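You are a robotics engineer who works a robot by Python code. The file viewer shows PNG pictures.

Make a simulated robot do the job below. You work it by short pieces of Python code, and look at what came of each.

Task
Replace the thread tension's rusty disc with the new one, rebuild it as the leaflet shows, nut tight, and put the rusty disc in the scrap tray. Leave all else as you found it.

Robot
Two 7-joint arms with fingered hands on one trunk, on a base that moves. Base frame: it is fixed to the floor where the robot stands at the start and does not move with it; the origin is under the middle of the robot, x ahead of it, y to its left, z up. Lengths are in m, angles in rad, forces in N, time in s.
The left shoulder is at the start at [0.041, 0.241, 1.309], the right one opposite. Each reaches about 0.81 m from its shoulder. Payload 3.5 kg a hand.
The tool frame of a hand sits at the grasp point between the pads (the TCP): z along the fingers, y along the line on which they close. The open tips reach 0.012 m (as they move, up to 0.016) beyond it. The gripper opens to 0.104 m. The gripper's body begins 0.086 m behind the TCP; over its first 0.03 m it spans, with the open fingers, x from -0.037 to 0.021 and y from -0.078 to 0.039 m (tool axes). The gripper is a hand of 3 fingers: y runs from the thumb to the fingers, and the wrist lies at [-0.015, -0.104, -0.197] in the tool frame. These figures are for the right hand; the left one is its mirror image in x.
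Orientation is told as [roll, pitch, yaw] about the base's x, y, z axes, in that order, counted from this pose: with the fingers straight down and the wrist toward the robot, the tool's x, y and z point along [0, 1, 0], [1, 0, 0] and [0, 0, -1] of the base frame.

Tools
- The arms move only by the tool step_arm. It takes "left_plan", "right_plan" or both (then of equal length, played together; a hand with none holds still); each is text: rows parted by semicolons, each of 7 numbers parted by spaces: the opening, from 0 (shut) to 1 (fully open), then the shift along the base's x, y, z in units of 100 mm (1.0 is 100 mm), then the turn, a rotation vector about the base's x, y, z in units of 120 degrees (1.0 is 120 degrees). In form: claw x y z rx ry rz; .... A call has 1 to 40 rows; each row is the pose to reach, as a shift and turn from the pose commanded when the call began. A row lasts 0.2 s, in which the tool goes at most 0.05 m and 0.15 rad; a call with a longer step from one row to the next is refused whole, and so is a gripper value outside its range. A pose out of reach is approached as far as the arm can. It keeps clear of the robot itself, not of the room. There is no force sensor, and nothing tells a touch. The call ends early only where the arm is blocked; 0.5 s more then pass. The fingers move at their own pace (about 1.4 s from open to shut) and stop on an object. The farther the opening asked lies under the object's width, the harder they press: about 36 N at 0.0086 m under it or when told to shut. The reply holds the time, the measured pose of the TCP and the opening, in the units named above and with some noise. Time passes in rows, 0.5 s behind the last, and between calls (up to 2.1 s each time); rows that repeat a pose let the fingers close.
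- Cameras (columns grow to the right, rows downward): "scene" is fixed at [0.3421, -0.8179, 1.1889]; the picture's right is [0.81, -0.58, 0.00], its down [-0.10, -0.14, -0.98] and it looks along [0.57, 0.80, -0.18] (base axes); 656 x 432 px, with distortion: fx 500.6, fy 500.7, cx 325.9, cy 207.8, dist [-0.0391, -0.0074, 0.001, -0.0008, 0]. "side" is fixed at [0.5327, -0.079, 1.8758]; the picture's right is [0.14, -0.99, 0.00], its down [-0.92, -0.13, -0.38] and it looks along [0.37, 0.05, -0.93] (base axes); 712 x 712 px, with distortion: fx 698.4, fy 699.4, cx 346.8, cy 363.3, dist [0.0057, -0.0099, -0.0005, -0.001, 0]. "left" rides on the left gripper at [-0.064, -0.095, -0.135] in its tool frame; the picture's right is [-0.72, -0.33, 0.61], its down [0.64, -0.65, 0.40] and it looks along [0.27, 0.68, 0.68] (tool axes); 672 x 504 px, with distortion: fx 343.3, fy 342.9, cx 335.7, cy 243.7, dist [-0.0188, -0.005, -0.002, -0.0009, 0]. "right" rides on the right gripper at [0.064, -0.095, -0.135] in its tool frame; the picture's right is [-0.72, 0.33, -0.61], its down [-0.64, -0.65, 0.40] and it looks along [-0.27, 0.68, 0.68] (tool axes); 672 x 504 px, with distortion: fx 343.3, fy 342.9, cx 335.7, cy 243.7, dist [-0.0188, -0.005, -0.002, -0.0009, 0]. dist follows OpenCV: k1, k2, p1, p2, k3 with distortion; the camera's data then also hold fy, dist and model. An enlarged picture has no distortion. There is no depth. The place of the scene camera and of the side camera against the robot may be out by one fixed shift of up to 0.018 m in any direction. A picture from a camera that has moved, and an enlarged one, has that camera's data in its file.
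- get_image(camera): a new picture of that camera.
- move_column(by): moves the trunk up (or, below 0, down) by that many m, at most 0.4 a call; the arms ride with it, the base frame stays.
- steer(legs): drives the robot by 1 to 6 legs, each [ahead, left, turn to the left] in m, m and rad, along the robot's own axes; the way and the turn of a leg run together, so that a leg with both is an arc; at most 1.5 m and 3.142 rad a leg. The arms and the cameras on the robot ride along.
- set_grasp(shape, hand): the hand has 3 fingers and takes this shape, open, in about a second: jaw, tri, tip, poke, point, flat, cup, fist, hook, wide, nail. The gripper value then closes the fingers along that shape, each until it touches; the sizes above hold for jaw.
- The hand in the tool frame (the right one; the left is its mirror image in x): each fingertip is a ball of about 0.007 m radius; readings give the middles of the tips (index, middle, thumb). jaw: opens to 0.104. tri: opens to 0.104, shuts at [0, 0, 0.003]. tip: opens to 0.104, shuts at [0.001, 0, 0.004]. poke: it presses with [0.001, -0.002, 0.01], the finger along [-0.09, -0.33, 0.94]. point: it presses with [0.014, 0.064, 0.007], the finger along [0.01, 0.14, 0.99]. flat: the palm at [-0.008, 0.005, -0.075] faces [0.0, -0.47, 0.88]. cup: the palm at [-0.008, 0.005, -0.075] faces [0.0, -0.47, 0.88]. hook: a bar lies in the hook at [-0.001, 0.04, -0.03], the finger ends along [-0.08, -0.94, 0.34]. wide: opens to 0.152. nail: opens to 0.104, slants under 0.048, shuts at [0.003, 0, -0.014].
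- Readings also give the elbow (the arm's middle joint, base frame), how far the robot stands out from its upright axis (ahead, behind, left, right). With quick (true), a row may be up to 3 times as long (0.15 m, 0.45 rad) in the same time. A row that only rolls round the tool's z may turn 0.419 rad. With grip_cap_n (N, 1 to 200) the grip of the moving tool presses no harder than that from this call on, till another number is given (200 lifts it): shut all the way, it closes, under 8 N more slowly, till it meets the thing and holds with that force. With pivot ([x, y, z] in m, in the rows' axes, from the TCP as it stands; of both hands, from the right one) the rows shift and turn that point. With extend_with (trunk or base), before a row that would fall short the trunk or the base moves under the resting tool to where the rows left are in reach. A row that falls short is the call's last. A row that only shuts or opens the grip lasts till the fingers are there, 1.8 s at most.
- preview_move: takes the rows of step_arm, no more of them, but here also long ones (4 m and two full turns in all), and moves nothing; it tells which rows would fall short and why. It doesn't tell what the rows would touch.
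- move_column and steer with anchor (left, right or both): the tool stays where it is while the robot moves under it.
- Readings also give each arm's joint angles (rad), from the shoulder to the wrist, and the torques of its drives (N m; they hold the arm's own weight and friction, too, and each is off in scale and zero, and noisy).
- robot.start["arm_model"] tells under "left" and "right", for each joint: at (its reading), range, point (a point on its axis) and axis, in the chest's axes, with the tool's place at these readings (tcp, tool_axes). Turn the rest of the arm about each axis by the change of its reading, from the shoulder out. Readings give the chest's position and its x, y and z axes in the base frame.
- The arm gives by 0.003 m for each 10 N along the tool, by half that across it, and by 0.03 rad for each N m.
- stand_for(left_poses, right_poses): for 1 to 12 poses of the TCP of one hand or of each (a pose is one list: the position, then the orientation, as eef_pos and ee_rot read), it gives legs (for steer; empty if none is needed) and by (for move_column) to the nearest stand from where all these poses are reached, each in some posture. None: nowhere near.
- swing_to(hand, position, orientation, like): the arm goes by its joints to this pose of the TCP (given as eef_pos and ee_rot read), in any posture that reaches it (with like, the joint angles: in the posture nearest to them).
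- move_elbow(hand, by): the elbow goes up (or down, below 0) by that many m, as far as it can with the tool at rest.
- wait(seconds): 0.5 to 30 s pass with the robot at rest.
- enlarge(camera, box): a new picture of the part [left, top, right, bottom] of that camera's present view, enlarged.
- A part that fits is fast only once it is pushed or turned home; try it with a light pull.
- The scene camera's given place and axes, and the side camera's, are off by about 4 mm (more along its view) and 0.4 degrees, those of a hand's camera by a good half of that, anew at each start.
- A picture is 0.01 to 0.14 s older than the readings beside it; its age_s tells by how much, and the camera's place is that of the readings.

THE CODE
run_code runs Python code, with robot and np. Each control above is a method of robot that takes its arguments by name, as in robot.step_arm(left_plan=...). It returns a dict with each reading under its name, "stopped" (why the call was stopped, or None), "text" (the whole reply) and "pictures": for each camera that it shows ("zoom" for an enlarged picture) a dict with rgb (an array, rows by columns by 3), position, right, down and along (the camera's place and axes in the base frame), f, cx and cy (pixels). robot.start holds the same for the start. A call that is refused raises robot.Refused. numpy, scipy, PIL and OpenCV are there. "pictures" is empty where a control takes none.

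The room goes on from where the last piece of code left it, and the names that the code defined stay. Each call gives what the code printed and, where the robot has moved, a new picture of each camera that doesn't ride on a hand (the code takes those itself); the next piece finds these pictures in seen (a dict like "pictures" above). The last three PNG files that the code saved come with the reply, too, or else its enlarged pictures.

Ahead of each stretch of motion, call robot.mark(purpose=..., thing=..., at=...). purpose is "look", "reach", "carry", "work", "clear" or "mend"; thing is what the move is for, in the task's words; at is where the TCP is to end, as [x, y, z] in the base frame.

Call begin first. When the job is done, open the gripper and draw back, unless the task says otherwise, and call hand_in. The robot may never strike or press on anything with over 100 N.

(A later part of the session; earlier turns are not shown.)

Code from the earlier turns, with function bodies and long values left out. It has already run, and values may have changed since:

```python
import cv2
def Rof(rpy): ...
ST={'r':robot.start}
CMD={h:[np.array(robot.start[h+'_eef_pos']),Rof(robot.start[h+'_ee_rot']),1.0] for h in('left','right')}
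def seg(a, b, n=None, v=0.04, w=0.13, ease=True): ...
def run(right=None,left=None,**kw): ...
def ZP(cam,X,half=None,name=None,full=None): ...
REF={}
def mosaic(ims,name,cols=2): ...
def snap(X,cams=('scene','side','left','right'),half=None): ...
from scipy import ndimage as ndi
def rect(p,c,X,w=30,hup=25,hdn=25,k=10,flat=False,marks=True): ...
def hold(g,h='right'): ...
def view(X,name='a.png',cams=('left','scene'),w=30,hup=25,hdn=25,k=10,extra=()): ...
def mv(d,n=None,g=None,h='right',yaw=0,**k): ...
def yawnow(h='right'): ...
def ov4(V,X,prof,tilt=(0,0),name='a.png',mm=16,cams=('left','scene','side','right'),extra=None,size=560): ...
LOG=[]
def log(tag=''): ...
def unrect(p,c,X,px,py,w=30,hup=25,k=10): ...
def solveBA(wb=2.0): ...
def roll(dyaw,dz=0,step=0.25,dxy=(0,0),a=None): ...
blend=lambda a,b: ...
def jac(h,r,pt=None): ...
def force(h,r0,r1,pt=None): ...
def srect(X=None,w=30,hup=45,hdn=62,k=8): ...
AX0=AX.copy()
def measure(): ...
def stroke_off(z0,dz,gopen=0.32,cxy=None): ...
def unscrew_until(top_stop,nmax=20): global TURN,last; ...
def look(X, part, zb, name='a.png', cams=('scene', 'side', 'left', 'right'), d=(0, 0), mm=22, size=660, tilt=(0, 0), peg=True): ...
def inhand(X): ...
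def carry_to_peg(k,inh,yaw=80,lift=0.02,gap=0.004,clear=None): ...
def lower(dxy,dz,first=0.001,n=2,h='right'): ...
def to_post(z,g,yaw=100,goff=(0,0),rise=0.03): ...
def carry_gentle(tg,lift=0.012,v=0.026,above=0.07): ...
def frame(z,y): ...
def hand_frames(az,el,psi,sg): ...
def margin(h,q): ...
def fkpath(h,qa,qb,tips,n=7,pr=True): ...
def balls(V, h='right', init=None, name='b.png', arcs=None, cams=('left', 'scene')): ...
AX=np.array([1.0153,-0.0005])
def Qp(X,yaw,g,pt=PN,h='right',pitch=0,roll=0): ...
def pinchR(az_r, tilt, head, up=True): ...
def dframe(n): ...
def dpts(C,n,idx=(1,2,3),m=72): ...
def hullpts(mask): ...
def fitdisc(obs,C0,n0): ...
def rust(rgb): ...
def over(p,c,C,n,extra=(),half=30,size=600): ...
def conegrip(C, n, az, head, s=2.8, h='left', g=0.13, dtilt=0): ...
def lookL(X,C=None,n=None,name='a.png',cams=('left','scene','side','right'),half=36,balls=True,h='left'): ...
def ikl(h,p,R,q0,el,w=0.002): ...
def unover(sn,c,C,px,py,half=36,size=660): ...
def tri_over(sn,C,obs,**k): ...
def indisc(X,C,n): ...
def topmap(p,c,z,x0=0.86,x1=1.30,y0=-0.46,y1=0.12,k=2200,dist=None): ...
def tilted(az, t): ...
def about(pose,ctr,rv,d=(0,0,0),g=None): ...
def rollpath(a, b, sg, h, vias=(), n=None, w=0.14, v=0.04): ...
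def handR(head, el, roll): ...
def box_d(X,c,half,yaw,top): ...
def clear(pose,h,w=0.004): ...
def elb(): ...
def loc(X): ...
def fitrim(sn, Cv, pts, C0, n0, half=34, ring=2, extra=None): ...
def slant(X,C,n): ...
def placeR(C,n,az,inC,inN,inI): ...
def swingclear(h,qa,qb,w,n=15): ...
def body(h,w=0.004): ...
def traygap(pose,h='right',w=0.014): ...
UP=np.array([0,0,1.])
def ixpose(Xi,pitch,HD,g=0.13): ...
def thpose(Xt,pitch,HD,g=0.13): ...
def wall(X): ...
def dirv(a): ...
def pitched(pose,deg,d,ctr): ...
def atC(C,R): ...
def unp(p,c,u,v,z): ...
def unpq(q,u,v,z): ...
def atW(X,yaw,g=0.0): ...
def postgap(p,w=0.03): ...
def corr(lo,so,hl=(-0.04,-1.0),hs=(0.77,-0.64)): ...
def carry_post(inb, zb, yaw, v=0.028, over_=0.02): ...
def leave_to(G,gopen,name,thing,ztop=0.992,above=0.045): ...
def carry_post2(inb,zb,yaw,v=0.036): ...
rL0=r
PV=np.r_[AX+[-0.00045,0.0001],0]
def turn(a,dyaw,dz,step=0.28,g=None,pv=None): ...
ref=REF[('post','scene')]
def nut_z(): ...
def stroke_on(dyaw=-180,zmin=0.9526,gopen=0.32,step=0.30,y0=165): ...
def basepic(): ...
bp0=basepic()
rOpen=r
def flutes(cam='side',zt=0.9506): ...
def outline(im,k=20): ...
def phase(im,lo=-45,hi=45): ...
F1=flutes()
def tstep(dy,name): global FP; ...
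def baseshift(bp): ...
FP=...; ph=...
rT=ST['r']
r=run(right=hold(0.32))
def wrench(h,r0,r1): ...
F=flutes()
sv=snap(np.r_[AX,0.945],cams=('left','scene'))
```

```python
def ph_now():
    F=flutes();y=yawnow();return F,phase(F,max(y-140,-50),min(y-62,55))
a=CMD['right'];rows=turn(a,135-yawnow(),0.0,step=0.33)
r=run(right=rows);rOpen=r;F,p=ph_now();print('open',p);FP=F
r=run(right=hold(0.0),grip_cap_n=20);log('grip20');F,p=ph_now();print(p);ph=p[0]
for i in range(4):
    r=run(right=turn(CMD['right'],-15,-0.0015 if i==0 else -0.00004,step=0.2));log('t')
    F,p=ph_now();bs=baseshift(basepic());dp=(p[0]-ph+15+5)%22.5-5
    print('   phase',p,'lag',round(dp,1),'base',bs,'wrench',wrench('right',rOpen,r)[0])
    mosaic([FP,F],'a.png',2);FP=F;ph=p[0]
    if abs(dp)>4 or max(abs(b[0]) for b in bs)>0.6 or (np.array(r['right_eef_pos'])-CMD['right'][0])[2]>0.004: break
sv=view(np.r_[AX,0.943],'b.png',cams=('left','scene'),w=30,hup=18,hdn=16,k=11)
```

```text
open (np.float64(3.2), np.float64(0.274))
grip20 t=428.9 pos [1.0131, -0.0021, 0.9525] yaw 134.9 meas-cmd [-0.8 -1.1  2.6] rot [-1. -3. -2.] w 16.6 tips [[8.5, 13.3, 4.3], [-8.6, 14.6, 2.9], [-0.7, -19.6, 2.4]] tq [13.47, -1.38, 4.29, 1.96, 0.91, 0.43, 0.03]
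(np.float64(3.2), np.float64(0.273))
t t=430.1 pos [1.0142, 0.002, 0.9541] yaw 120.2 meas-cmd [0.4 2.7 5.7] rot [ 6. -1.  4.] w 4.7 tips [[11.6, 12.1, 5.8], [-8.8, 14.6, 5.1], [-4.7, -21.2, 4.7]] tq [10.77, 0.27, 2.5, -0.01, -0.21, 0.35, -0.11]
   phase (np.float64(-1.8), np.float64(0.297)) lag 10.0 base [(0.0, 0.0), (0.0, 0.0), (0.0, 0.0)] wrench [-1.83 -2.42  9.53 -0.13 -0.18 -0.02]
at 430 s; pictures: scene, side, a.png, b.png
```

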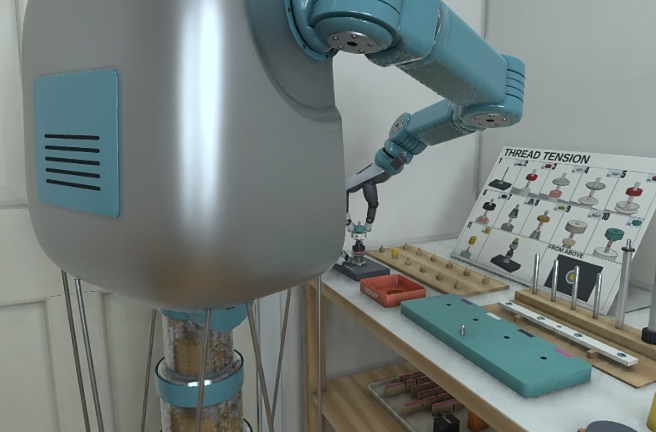

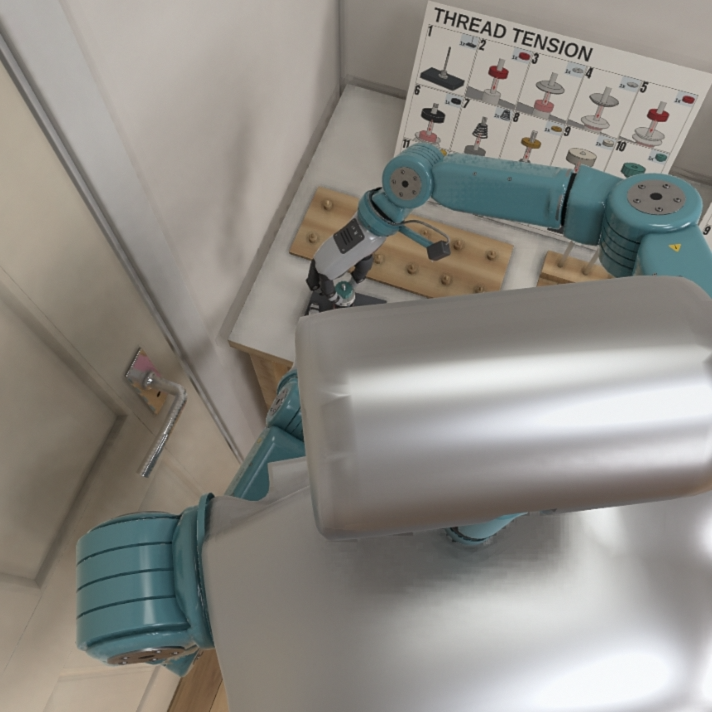

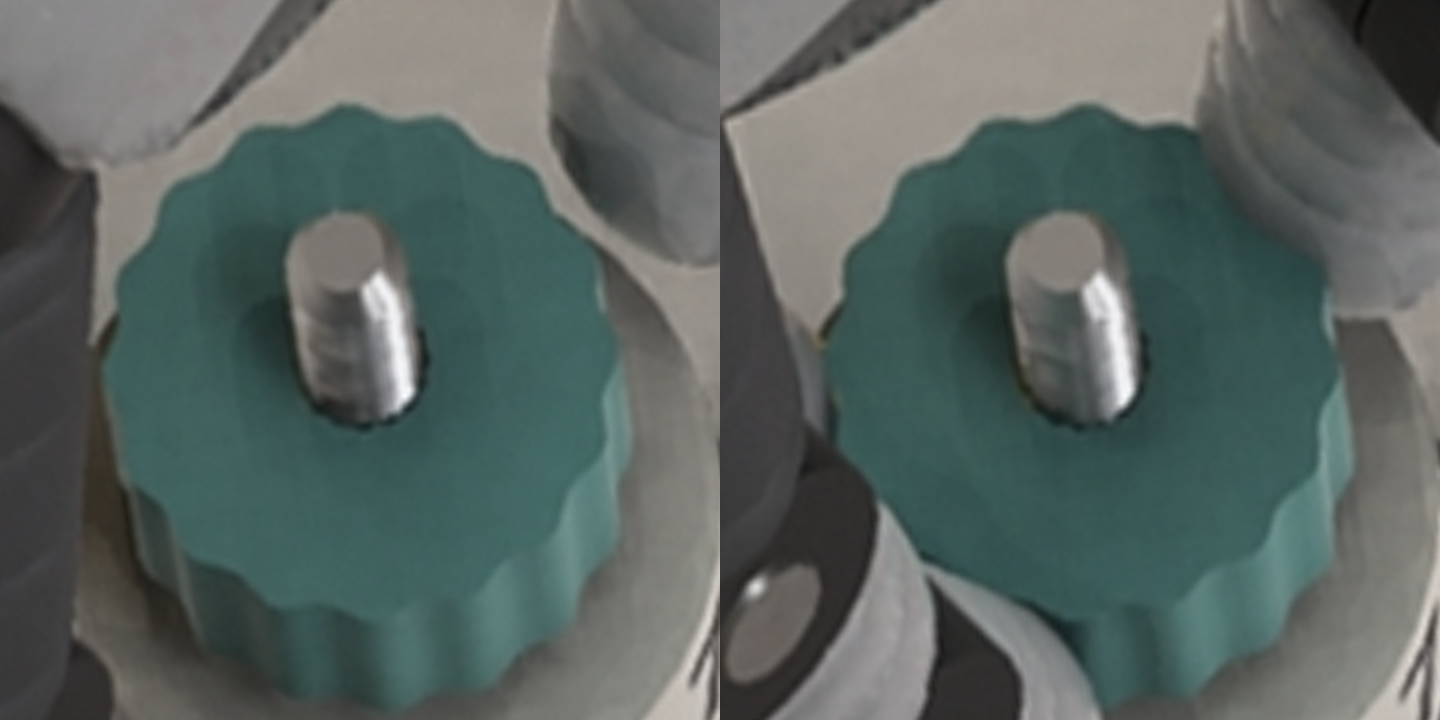

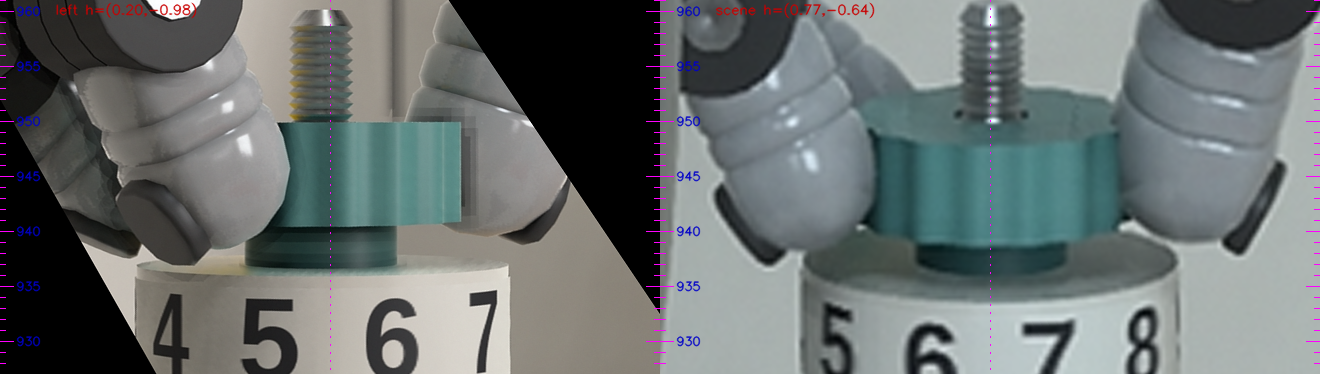

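```python
r=run(right=turn(CMD['right'],-12,0.0005,step=0.2));log('t')
F,p=ph_now();bs=baseshift(basepic())
print('   phase',p,'before',ph,'base',bs,'wrench',wrench('right',rOpen,r)[0],'edge',nut_z()[0])
sv=snap(np.r_[AX,0.945],cams=('left','scene'))
mosaic([FP,F]+[rect(sv[c],c,np.r_[AX,0.943],30,18,16,12) for c in('left','scene')],'a.png',2);FP=F;ph=p[0]
```

```text
t t=431.2 pos [1.0143, 0.002, 0.9536] yaw 108.2 meas-cmd [0.5 2.5 4.7] rot [6. 2. 3.] w 0.0 tips [[11.5, 11.7, 6.5], [-9.1, 15.2, 6.8], [-7.3, -20.2, 5.2]] tq [11.74, 1.21, 3.39, 1.22, 0.1, 0.02, 0.01]
   phase (np.float64(-9.0), np.float64(0.275)) before -1.8 base [(0.0, 0.0), (0.0, 0.0), (0.0, 0.0)] wrench [ 0.22  0.92  4.82 -0.33  0.15  0.21] edge 938.62
at 432 s; pictures: scene, side, a.png
```

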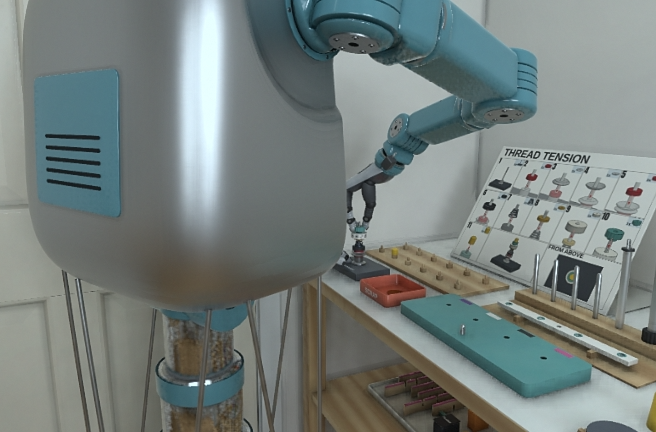

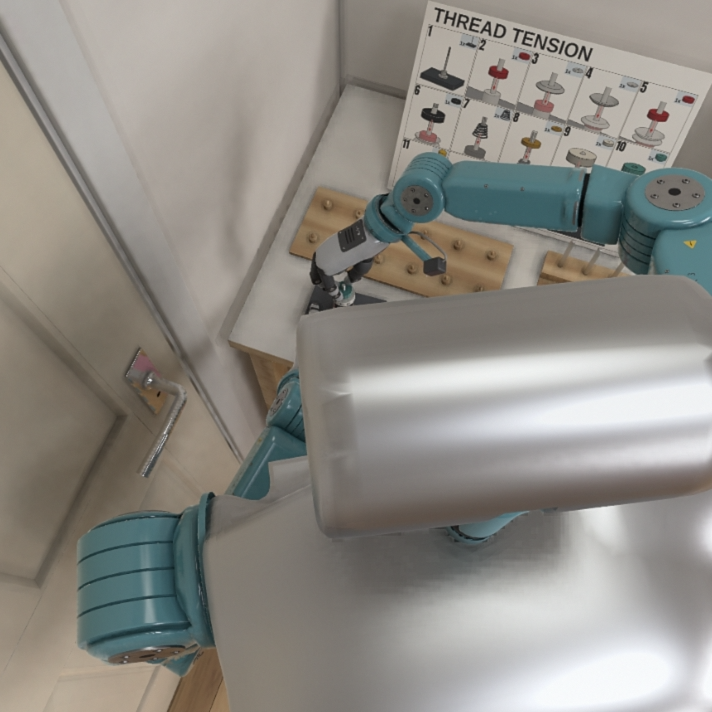

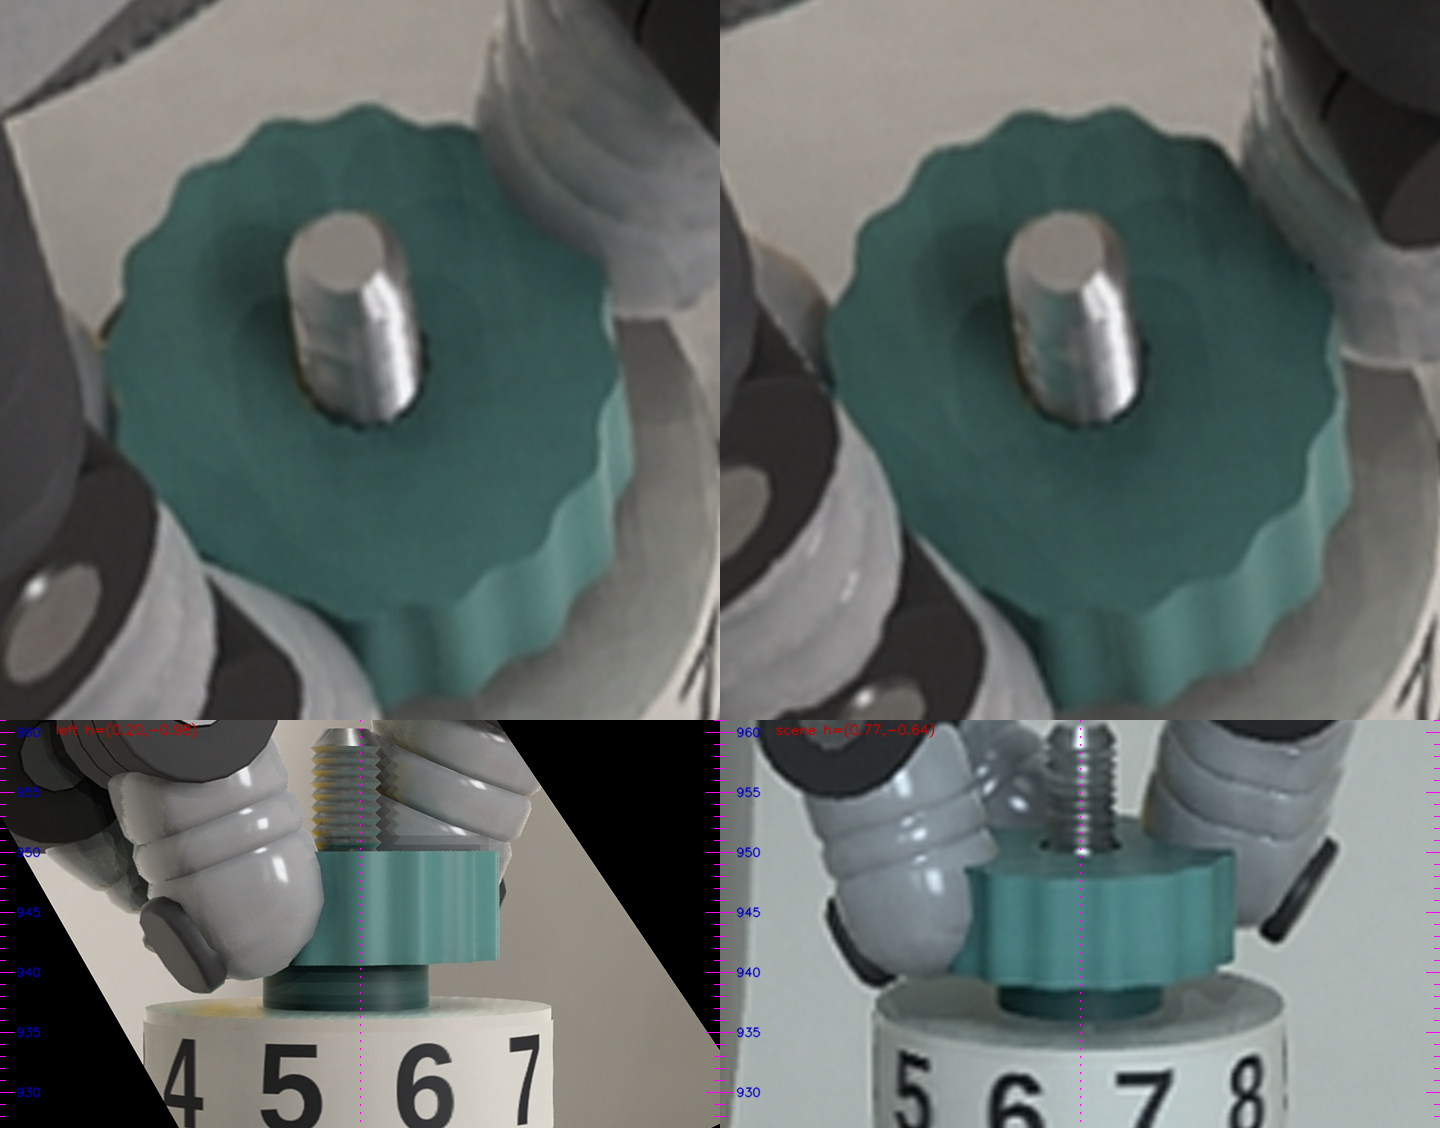

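```python
a=CMD['right']
r=run(right=[[a[0]+UP*0.0015,a[1],0.32]]);log('open')
F,p=ph_now();print(p,phase(F,-45,45),baseshift(basepic()),nut_z()[0])
refS=REF[('post','side')];AXr=AX0+np.array([-0.0031*0.77,0.0031*0.64])
Fr=rect(refS,'side',np.r_[AXr,0.9506],18,18,18,20,flat=True,marks=False)
sv=snap(np.r_[AX,0.945],cams=('left','scene'))
mosaic([Fr,F,rect(ref,'scene',np.r_[AXr,0.938],20,16,14,18),rect(sv['scene'],'scene',np.r_[AX,0.938],20,16,14,18)],'a.png',2)
for l in LOG[1:6]: print(l[0],round(l[2]),np.round(np.array(l[4]['right_fingertips'])*1000,1).tolist(),l[4]['right_width'],l[4]['right_joint torques'],np.round(l[3],1))
```

```text
open t=432.3 pos [1.0155, 0.0028, 0.9595] yaw 108.1 meas-cmd [1.7 3.3 9.1] rot [15. -6.  2.] w 25.4 tips [[8.6, 22.2, 4.5], [-8.6, 23.8, 4.0], [-8.1, -13.7, 0.2]] tq [7.79, 2.27, -0.93, 0.94, -0.04, -1.38, 0.15]
(np.float64(4.4), np.float64(0.151)) (np.float64(1.2), np.float64(0.064)) [(-0.2, 0.0), (0.0, 0.0), (0.0, 0.0)] 938.62
at nut -12 [[9.5, 26.6, 3.8], [-9.3, 27.4, 4.0], [-0.5, -28.1, 3.2]] 0.0386 [11.73, -2.84, 3.68, 3.85, -0.44, 0.04, 0.04] [-1.  -1.2  0.1]
grip -12 [[8.6, 14.9, 3.9], [-9.3, 15.0, 4.3], [1.5, -17.8, 3.8]] 0.0161 [11.8, -2.48, 3.8, 3.76, -0.29, -0.12, -0.07] [-1.3 -0.8  0.4]
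turn 23 [[9.3, 12.7, 4.0], [-9.3, 15.0, 4.3], [1.5, -17.8, 3.8]] 0.0158 [11.54, -1.1, 4.89, 2.78, -0.56, 0.27, 0.02] [-2.4  0.  -0.1]
turn 160 [[9.3, 12.7, 4.0], [-9.3, 15.0, 4.3], [1.8, -17.5, 3.3]] 0.0144 [15.88, -1.65, 3.47, 1.46, 0.26, 1.42, -0.32] [-2.7 -2.7 -0.6]
stroke 165 [[9.3, 12.7, 4.0], [-8.9, 12.9, 4.8], [0.5, -17.9, 2.1]] 0.0152 [18.14, -2.12, 4.25, 1.62, 0.71, 1.52, -0.36] [-1.2 -3.2 -1.1]
at 432 s; pictures: scene, side, a.png
```

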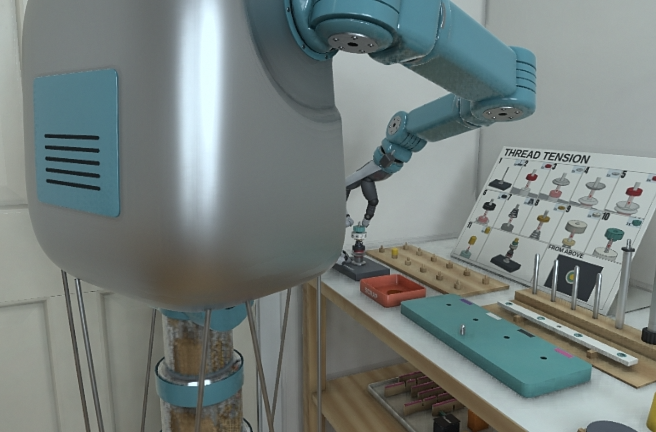

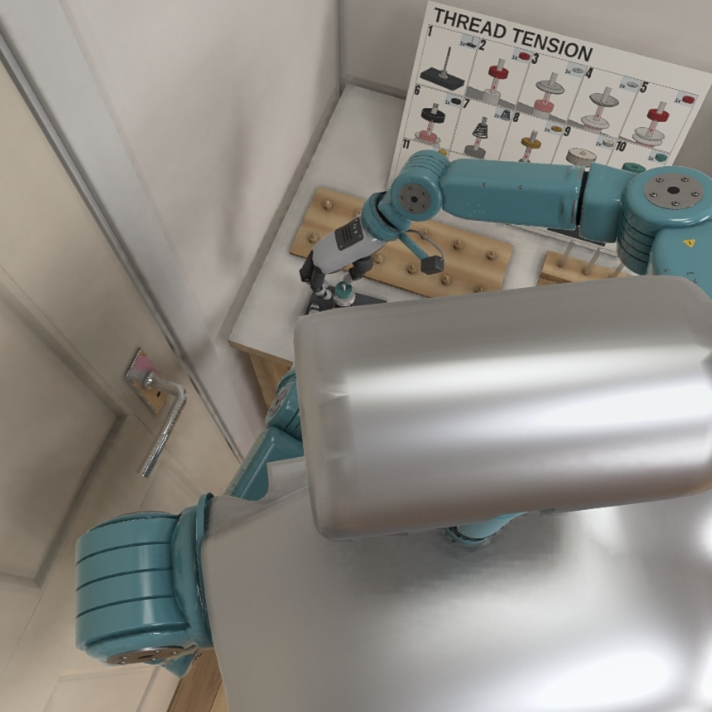

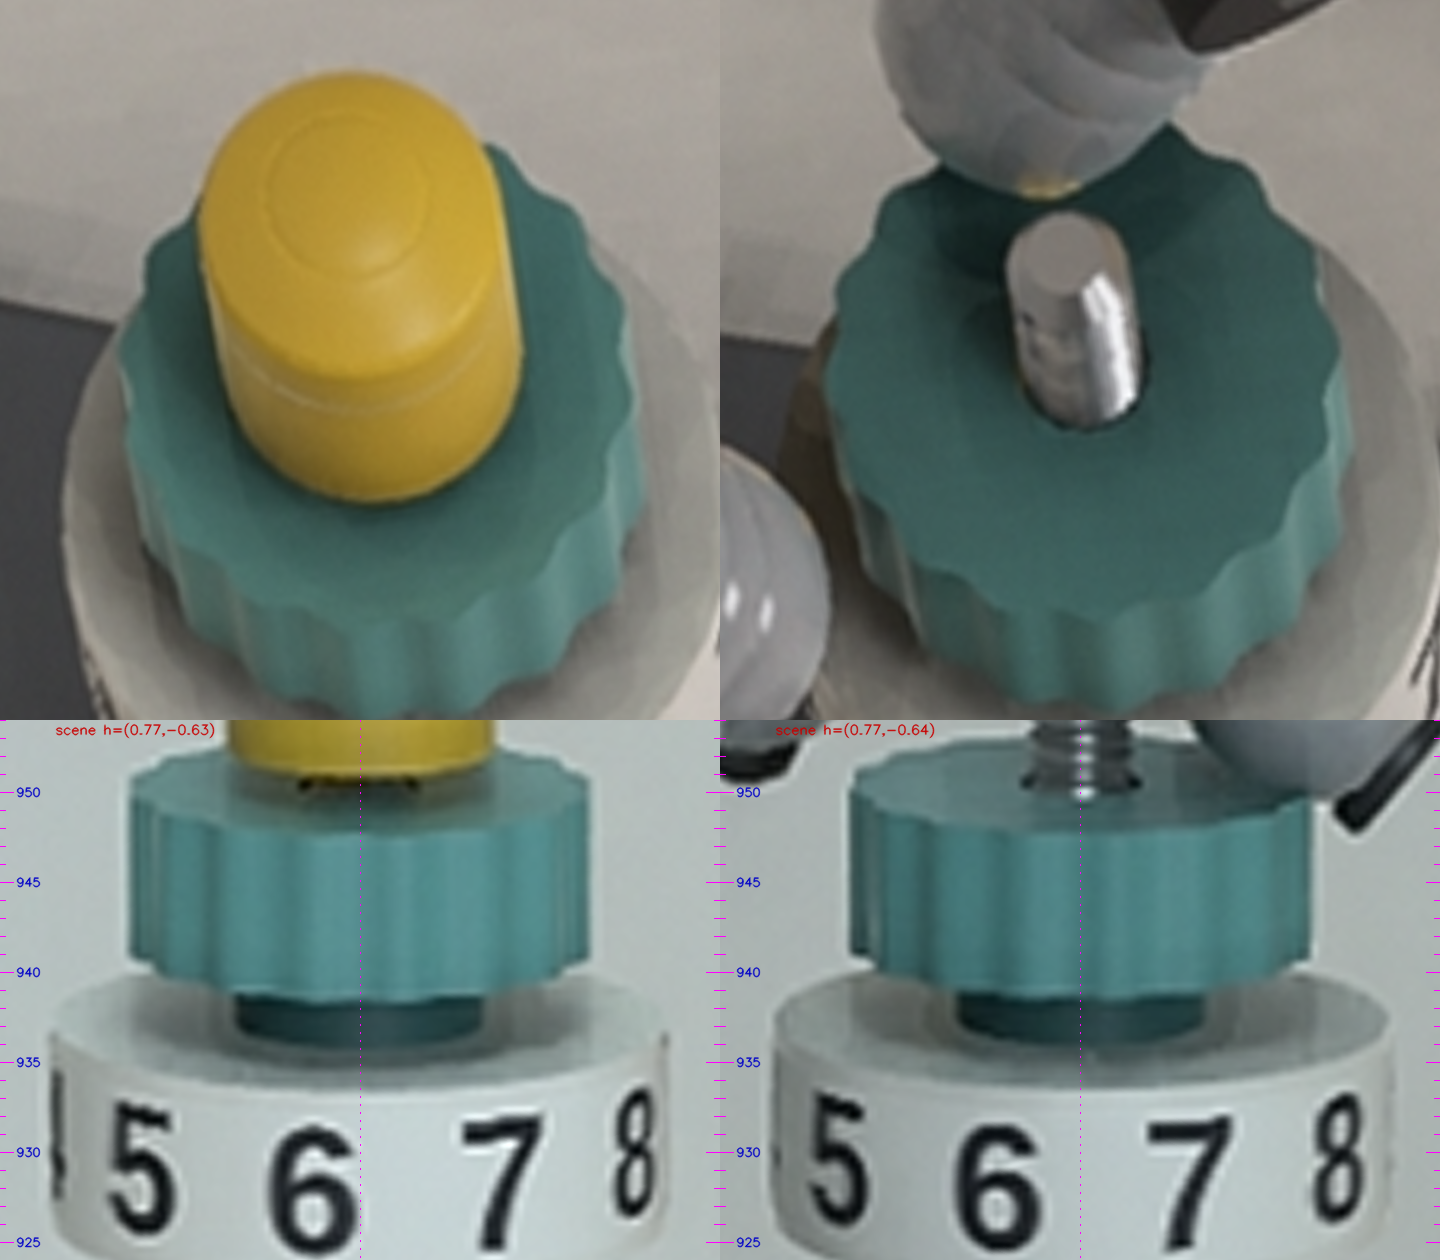

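```python
def nutpose(yaw,z,g):
    R=Rof(np.radians([0,0,yaw]));return [np.r_[PV[:2],z]-R@np.array([-0.0005,0.0010,0]),R,g]
a=CMD['right']
robot.mark(purpose='mend',thing='nut (new grip for tightening)',at=[float(x) for x in nutpose(130,0.9522,0.32)[0]])
up1=[a[0]+[0.001,0,0.012],a[1],0.34]
rows=[[a[0]+[0.0005,0,0.007],a[1],0.34],up1]+seg(up1,nutpose(122,0.962,0.34),n=2,ease=False)
rows+=seg(rows[-1],nutpose(130,0.9522,0.34),n=2)
r=run(right=rows);log('pre');rOpen=r
F,p=ph_now();print(p,phase(F,-45,45),nut_z()[0]);FP=F
sv=snap(np.r_[AX,0.945],cams=('left','scene','side','right'))
mosaic([rect(sv['side'],'side',np.r_[AX,0.946],36,30,30,10,flat=True),sv['right']['rgb']]+[rect(sv[c],c,np.r_[AX,0.943],36,18,16,10) for c in('left','scene')],'a.png',2)
```

```text
pre t=434.2 pos [1.0158, -0.0018, 0.9525] yaw 130.2 meas-cmd [ 0.7 -0.3  0.3] rot [ 3. -1.  3.] w 36.2 tips [[8.2, 24.3, 4.2], [-8.3, 25.3, 4.2], [-0.1, -26.9, 3.4]] tq [14.32, 0.3, 4.69, 1.54, 0.52, 0.36, 0.05]
(np.float64(-9.0), np.float64(0.304)) (np.float64(-9.4), np.float64(0.314)) 938.62
at 434 s; pictures: scene, side, a.png
```

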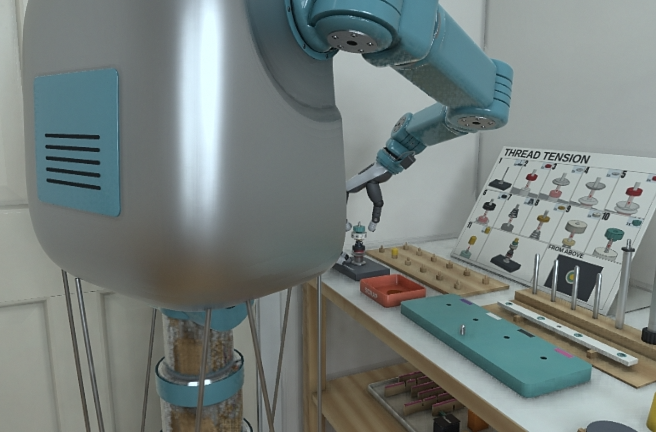

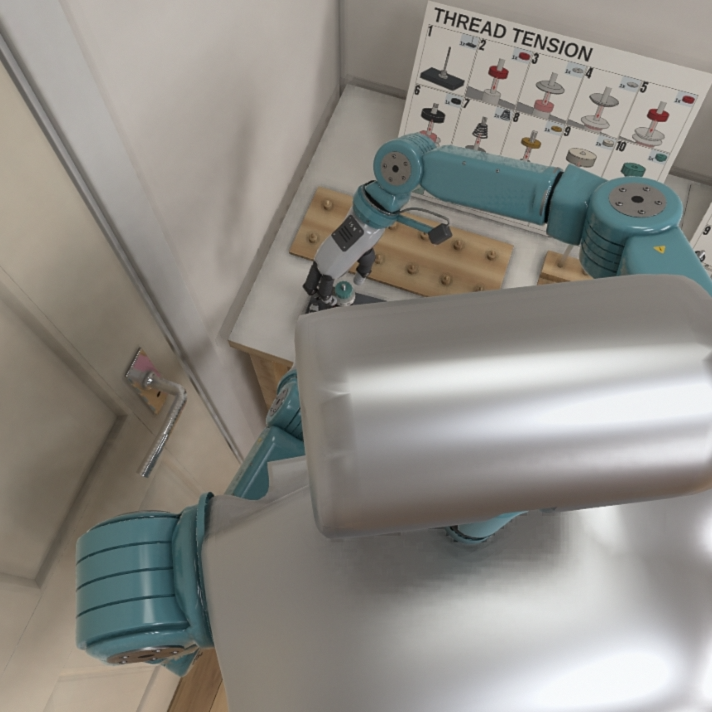

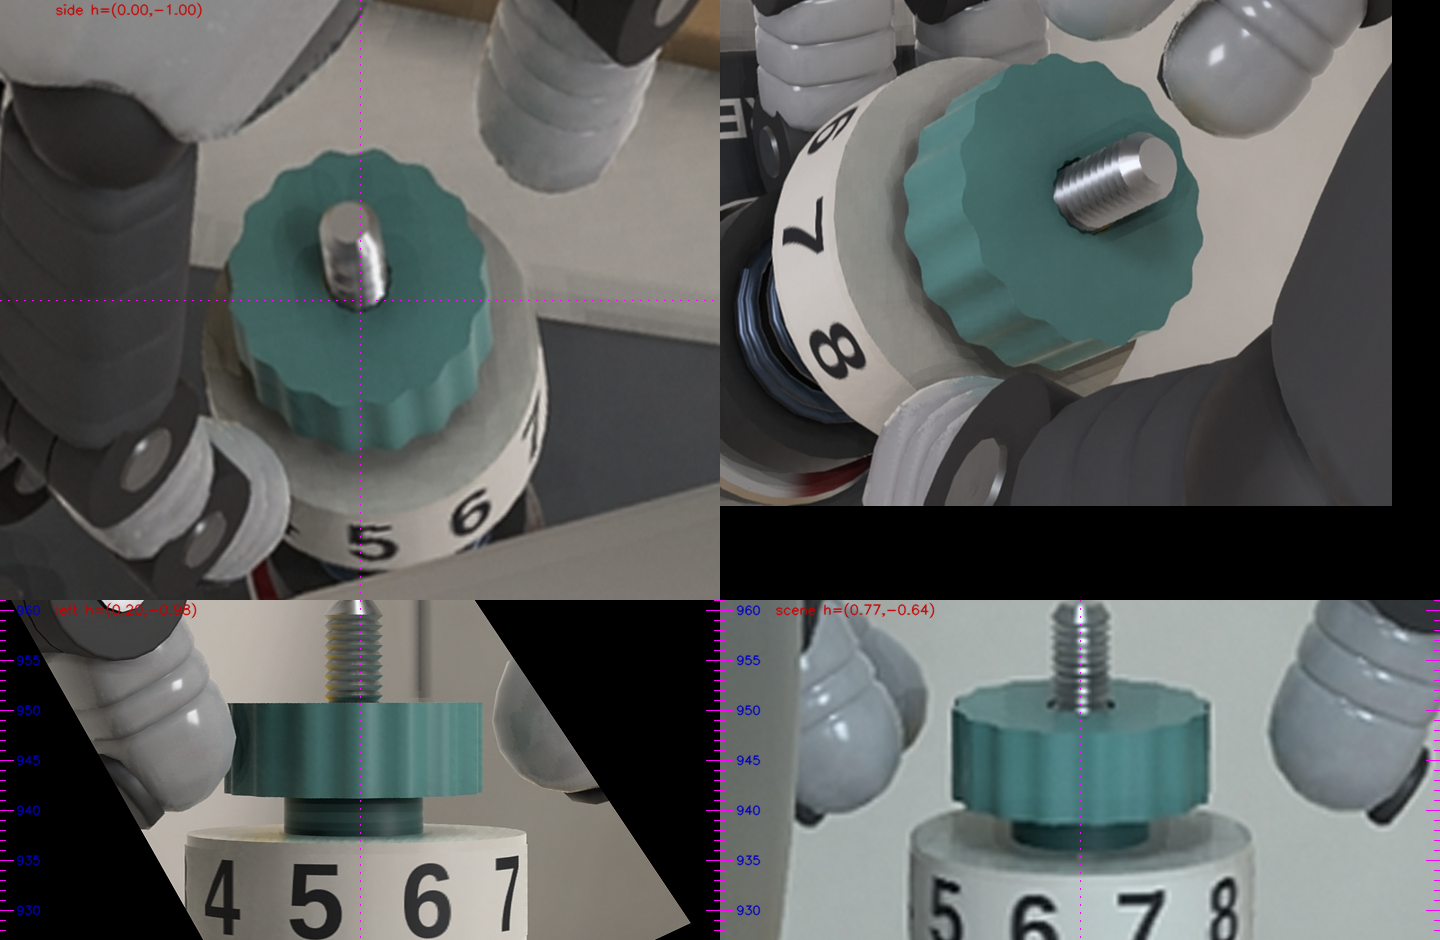

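```python
robot.mark(purpose='work',thing='nut (tighten it)',at=[float(x) for x in nutpose(90,0.9513,0)[0]])
a=mv([0,0,-0.0009],n=1);a+=[[a[-1][0],a[-1][1],0.0]]
r=run(right=a,grip_cap_n=22);log('grip22');F,p=ph_now();print(p);ph=p[0];tot=0
for i in range(3):
    r=run(right=turn(CMD['right'],-15,-0.00004,step=0.2));log('t')
    F,p=ph_now();bs=baseshift(basepic());dp=(p[0]-ph+15+5)%22.5-5
    print('   phase',p,'lag',round(dp,1),'base',bs,'wrench',wrench('right',rOpen,r)[0])
    FQ=FP;FP=F;ph=p[0]
    if abs(dp)>5 or max(abs(b[0]) for b in bs)>0.6 or (np.array(r['right_eef_pos'])-CMD['right'][0])[2]>0.004: break
sv=snap(np.r_[AX,0.945],cams=('left','scene'))
mosaic([FQ,F]+[rect(sv[c],c,np.r_[AX,0.943],30,18,16,12) for c in('left','scene')],'a.png',2)
```

```text
grip22 t=435.9 pos [1.0155, -0.0012, 0.9514] yaw 130.1 meas-cmd [0.4 0.3 0.1] rot [ 2. -2.  1.] w 19.2 tips [[8.4, 15.8, 4.2], [-9.1, 14.8, 4.0], [1.1, -18.3, 2.6]] tq [14.88, -0.64, 5.31, 1.52, 0.77, 0.41, -0.02]
(np.float64(-9.0), np.float64(0.311))
t t=437.1 pos [1.0182, -0.0025, 0.953] yaw 114.8 meas-cmd [ 3.4 -1.   1.7] rot [-0. -7. -3.] w 16.9 tips [[10.3, 14.5, 3.9], [-9.1, 13.3, 4.2], [-1.0, -16.6, 2.1]] tq [11.98, -1.65, 4.48, 2.24, 0.83, 0.56, 0.02]
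   phase (np.float64(7.6), np.float64(0.317)) lag 9.1 base [(-0.2, 0.0), (0.0, 0.0), (0.0, 0.0)] wrench [ 1.76 -3.56  3.7  -0.04 -0.12 -0.12]
at 437 s; pictures: scene, side, a.png
```

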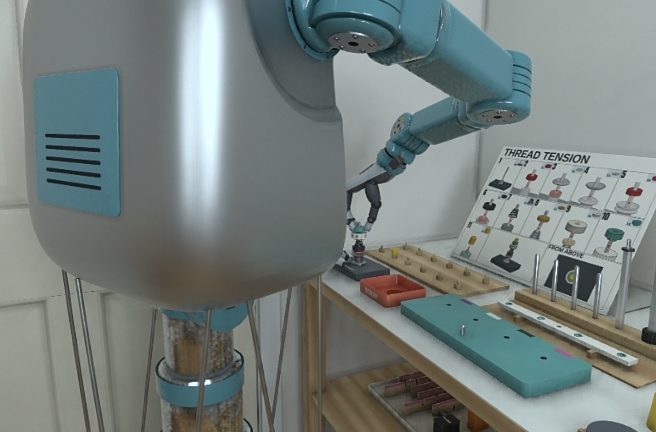

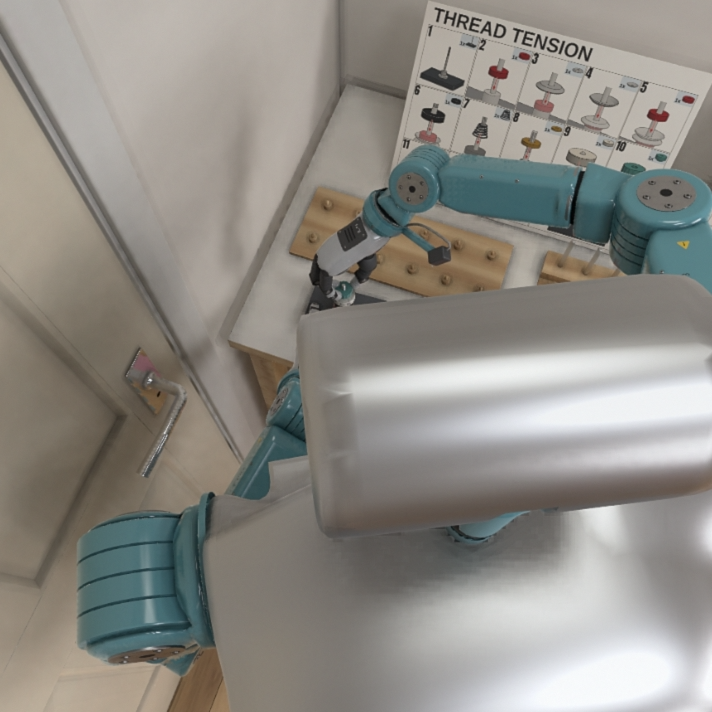

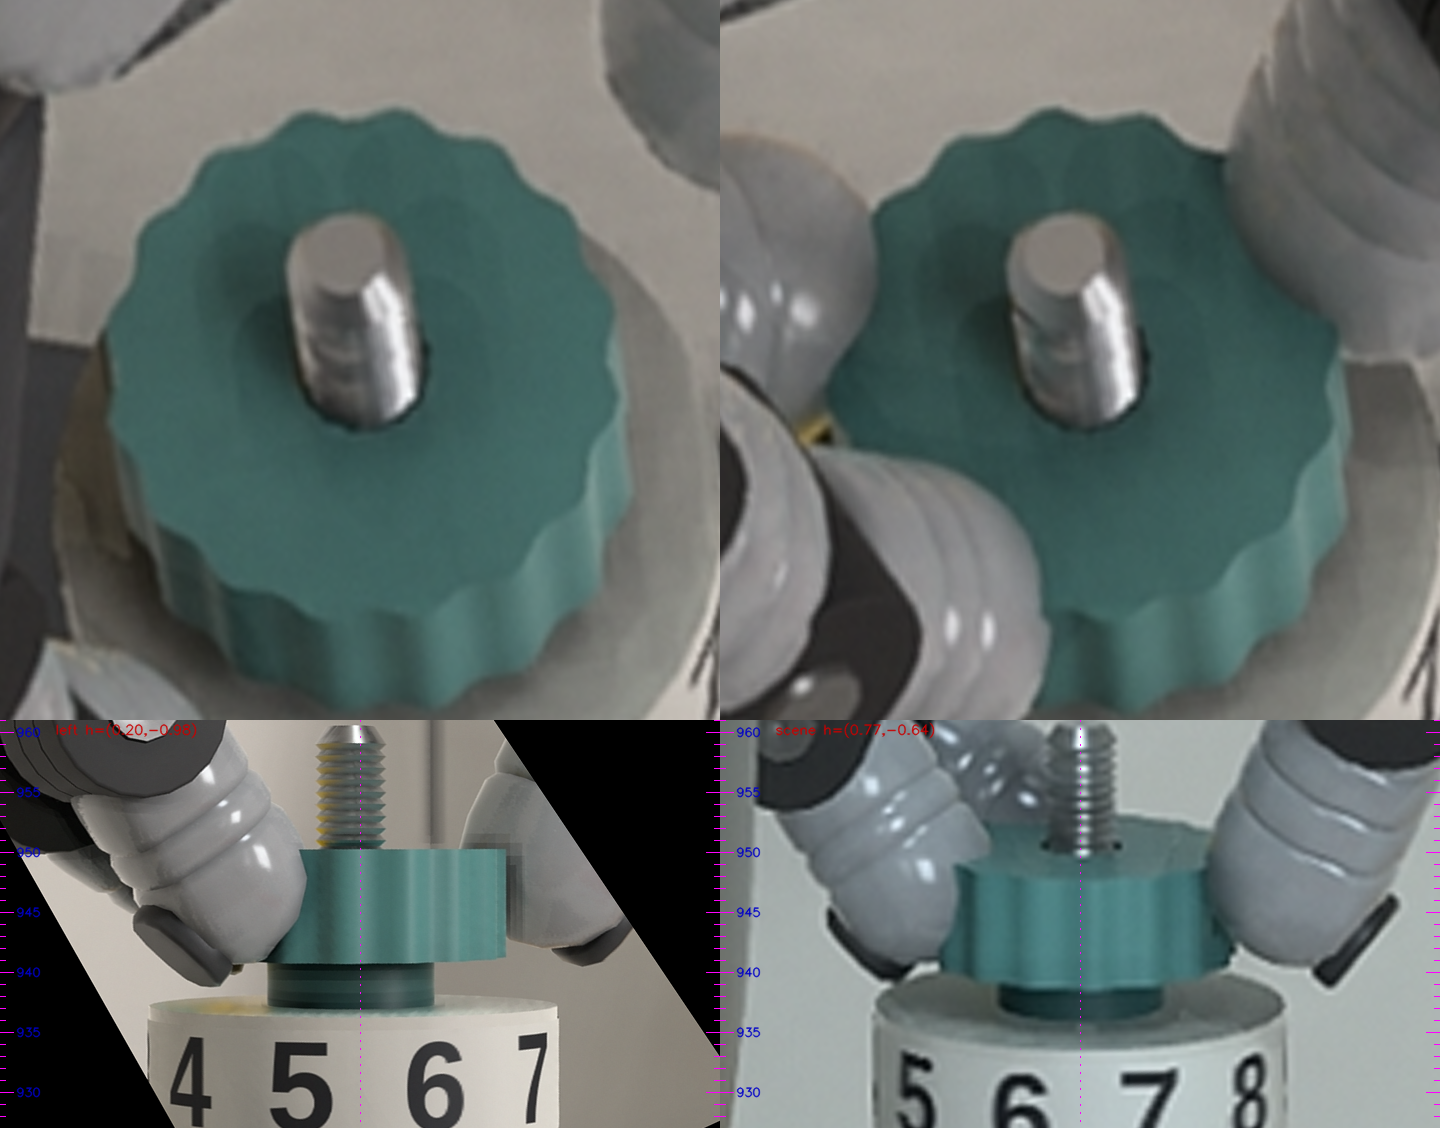

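```python
r=run(right=turn(CMD['right'],-15,-0.0005,step=0.2));log('t')
F,p=ph_now();bs=baseshift(basepic());dp=(p[0]-ph+15+5)%22.5-5
print('   phase',p,'lag',round(dp,1),'base',bs,'wrench',wrench('right',rOpen,r)[0])
FQ=FP;FP=F;ph=p[0]
sv=snap(np.r_[AX,0.945],cams=('left','scene'))
mosaic([FQ,F]+[rect(sv[c],c,np.r_[AX,0.943],30,18,16,12) for c in('left','scene')],'a.png',2)
```

```text
t t=438.5 pos [1.018, -0.0016, 0.9524] yaw 100.0 meas-cmd [ 3.5 -0.1  1.6] rot [ 4. -2.  1.] w 11.9 tips [[9.3, 16.1, 4.7], [-9.7, 10.6, 4.3], [-2.9, -16.0, 2.5]] tq [11.88, -2.0, 4.2, 3.02, 1.04, 0.23, 0.2]
   phase (np.float64(0.7), np.float64(0.378)) lag 8.1 base [(0.0, 0.0), (0.0, 0.0), (0.0, 0.0)] wrench [ 3.75 -2.4   2.58  0.11 -0.    0.01]
at 438 s; pictures: scene, side, a.png
```

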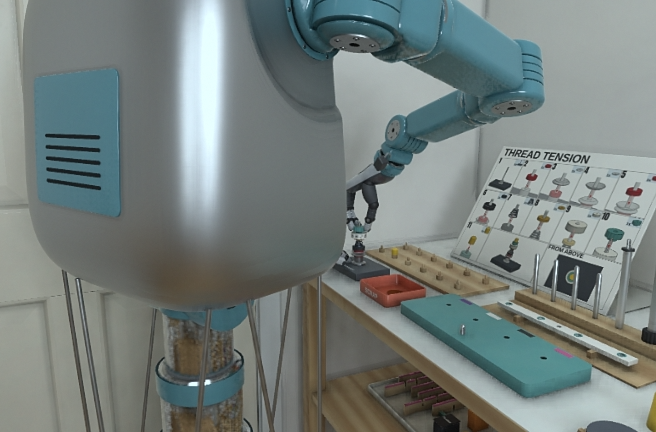

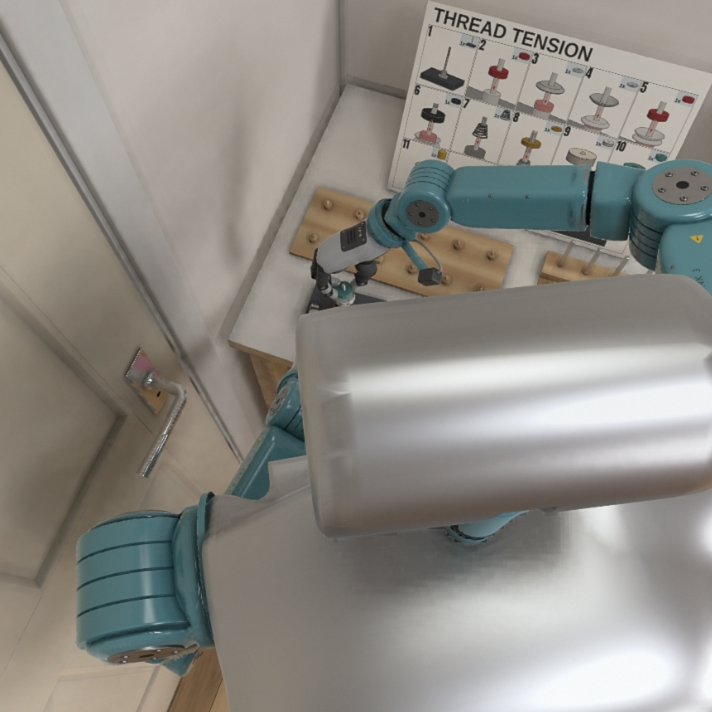

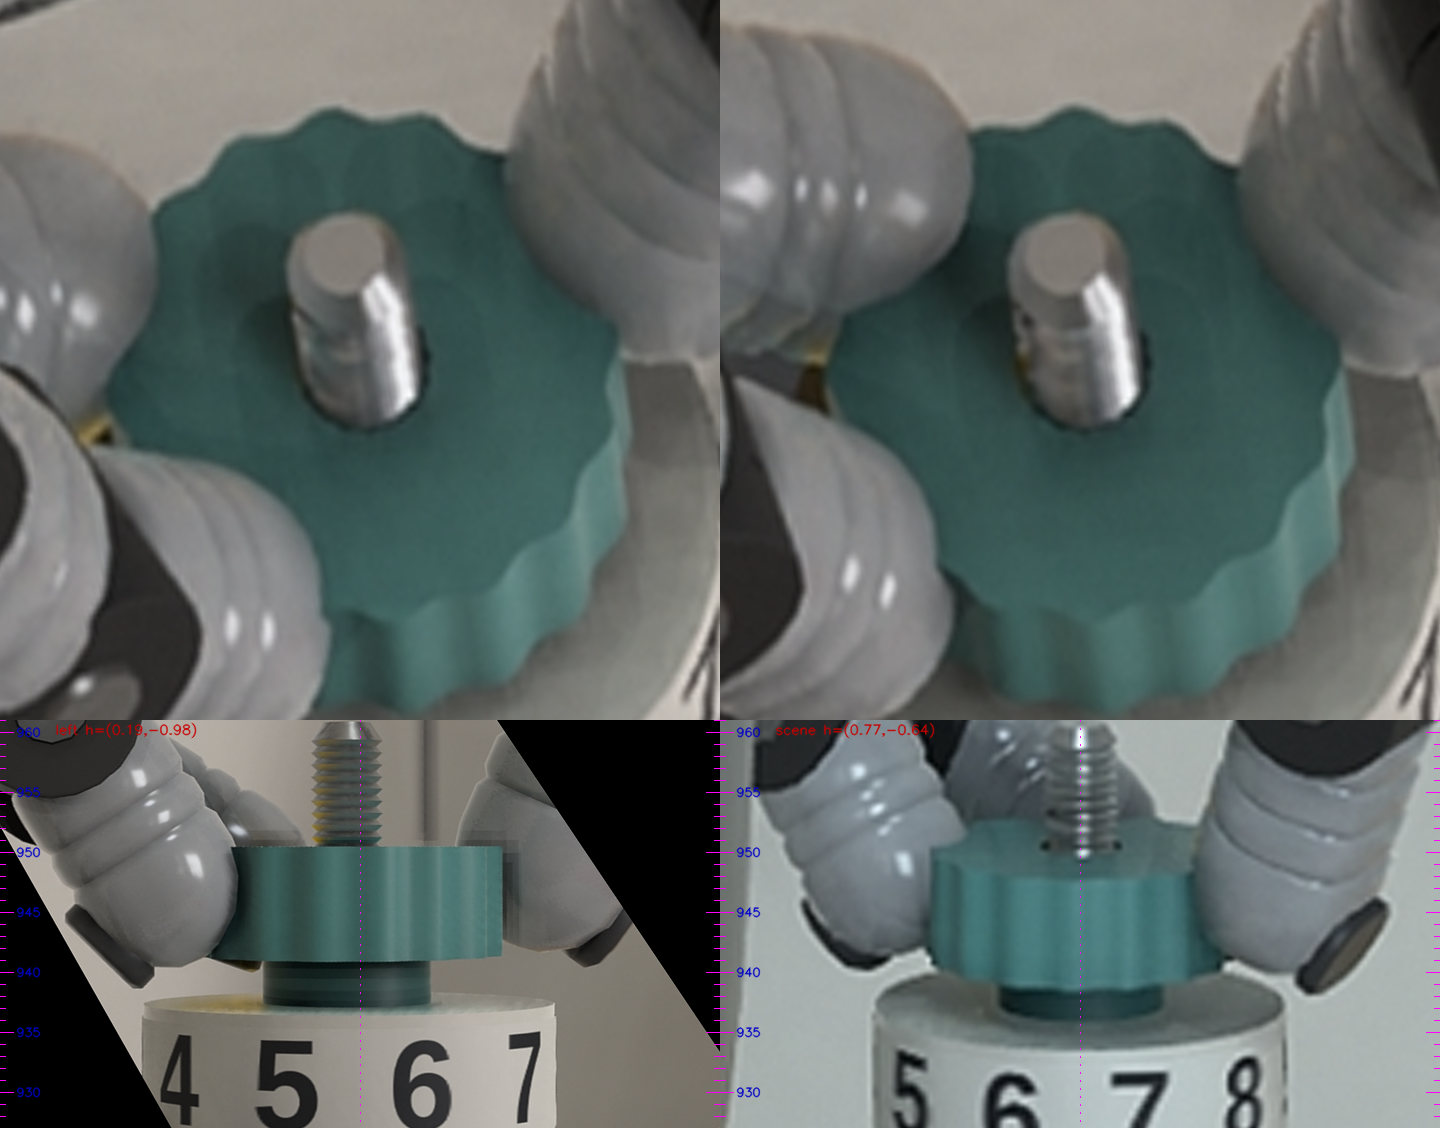

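```python
def prof(p,ax,z0,z1,x0,x1,k=40,ch=None):
    zc=(z0+z1)/2;im=rect(p,'scene',np.r_[ax,zc/1000],14,(z1-z0)/2,(z1-z0)/2,k,marks=False).astype(float)
    s=im[:,int((14+x0)*k):int((14+x1)*k)];s=s.mean(2) if ch is None else s[...,ch]
    return z1-np.arange(s.shape[0])/k,s
def edges(p,ax,z0,z1,xs,sign,k=40,ch=None):
    out=[]
    for x in xs:
        z,s=prof(p,ax,z0,z1,x-0.25,x+0.25,k,ch);g=sign*np.gradient(ndi.gaussian_filter1d(s.mean(1),4));i=np.argmax(g[8:-8])+8
        w=np.clip(g[i-8:i+9]-0.5*g[i],0,None);out.append((z[i-8:i+9]*w).sum()/w.sum())
    return np.array(out)
def nutmeas(p,ax):
    xs=np.arange(-4.8,4.9,0.4)
    body=edges(p,ax,937.6,939.8,xs,-1,ch=1);hub=edges(p,ax,935.0,937.2,np.arange(-3,3.1,0.5),1,ch=0)
    dial=edges(p,ax,932.5,934.8,np.arange(-4,4.1,1),1,ch=1)
    return dict(body=round(body.mean(),3),hub=round(hub.mean(),3),dial=round(dial.mean(),3))
def flange(p,ax):
    z,s=prof(p,ax,862,886,-6,6);return z,np.gradient(ndi.gaussian_filter1d(s.mean(1),4))
def zshift(a,b):
    c=[np.corrcoef(a[60:-60],np.roll(b,-d)[60:-60])[0,1] for d in range(-30,31)];i=int(np.argmax(c))
    return round(-(i-30+0.5*(c[i-1]-c[i+1])/(c[i-1]-2*c[i]+c[i+1]))/40,3),round(c[i],2)
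print('ref',nutmeas(ref,AXr))
for j in range(3):
    now=ZP('scene',np.r_[AX,0.92]);print('now',nutmeas(now,AX),'flange shift',zshift(flange(ref,AXr)[1],flange(now,AX)[1]))
mosaic([rect(ref,'scene',np.r_[AXr,0.905],20,50,45,12),rect(now,'scene',np.r_[AX,0.905],20,50,45,12)],'a.png',2)
```

```text
ref {'body': np.float64(938.45), 'hub': np.float64(935.791), 'dial': np.float64(933.411)}
now {'body': np.float64(938.568), 'hub': np.float64(935.91), 'dial': np.float64(933.454)} flange shift (np.float64(0.267), np.float64(0.86))
now {'body': np.float64(938.573), 'hub': np.float64(935.896), 'dial': np.float64(933.452)} flange shift (np.float64(0.266), np.float64(0.86))
now {'body': np.float64(938.572), 'hub': np.float64(935.899), 'dial': np.float64(933.453)} flange shift (np.float64(0.266), np.float64(0.86))
at 438 s; pictures: a.png
```

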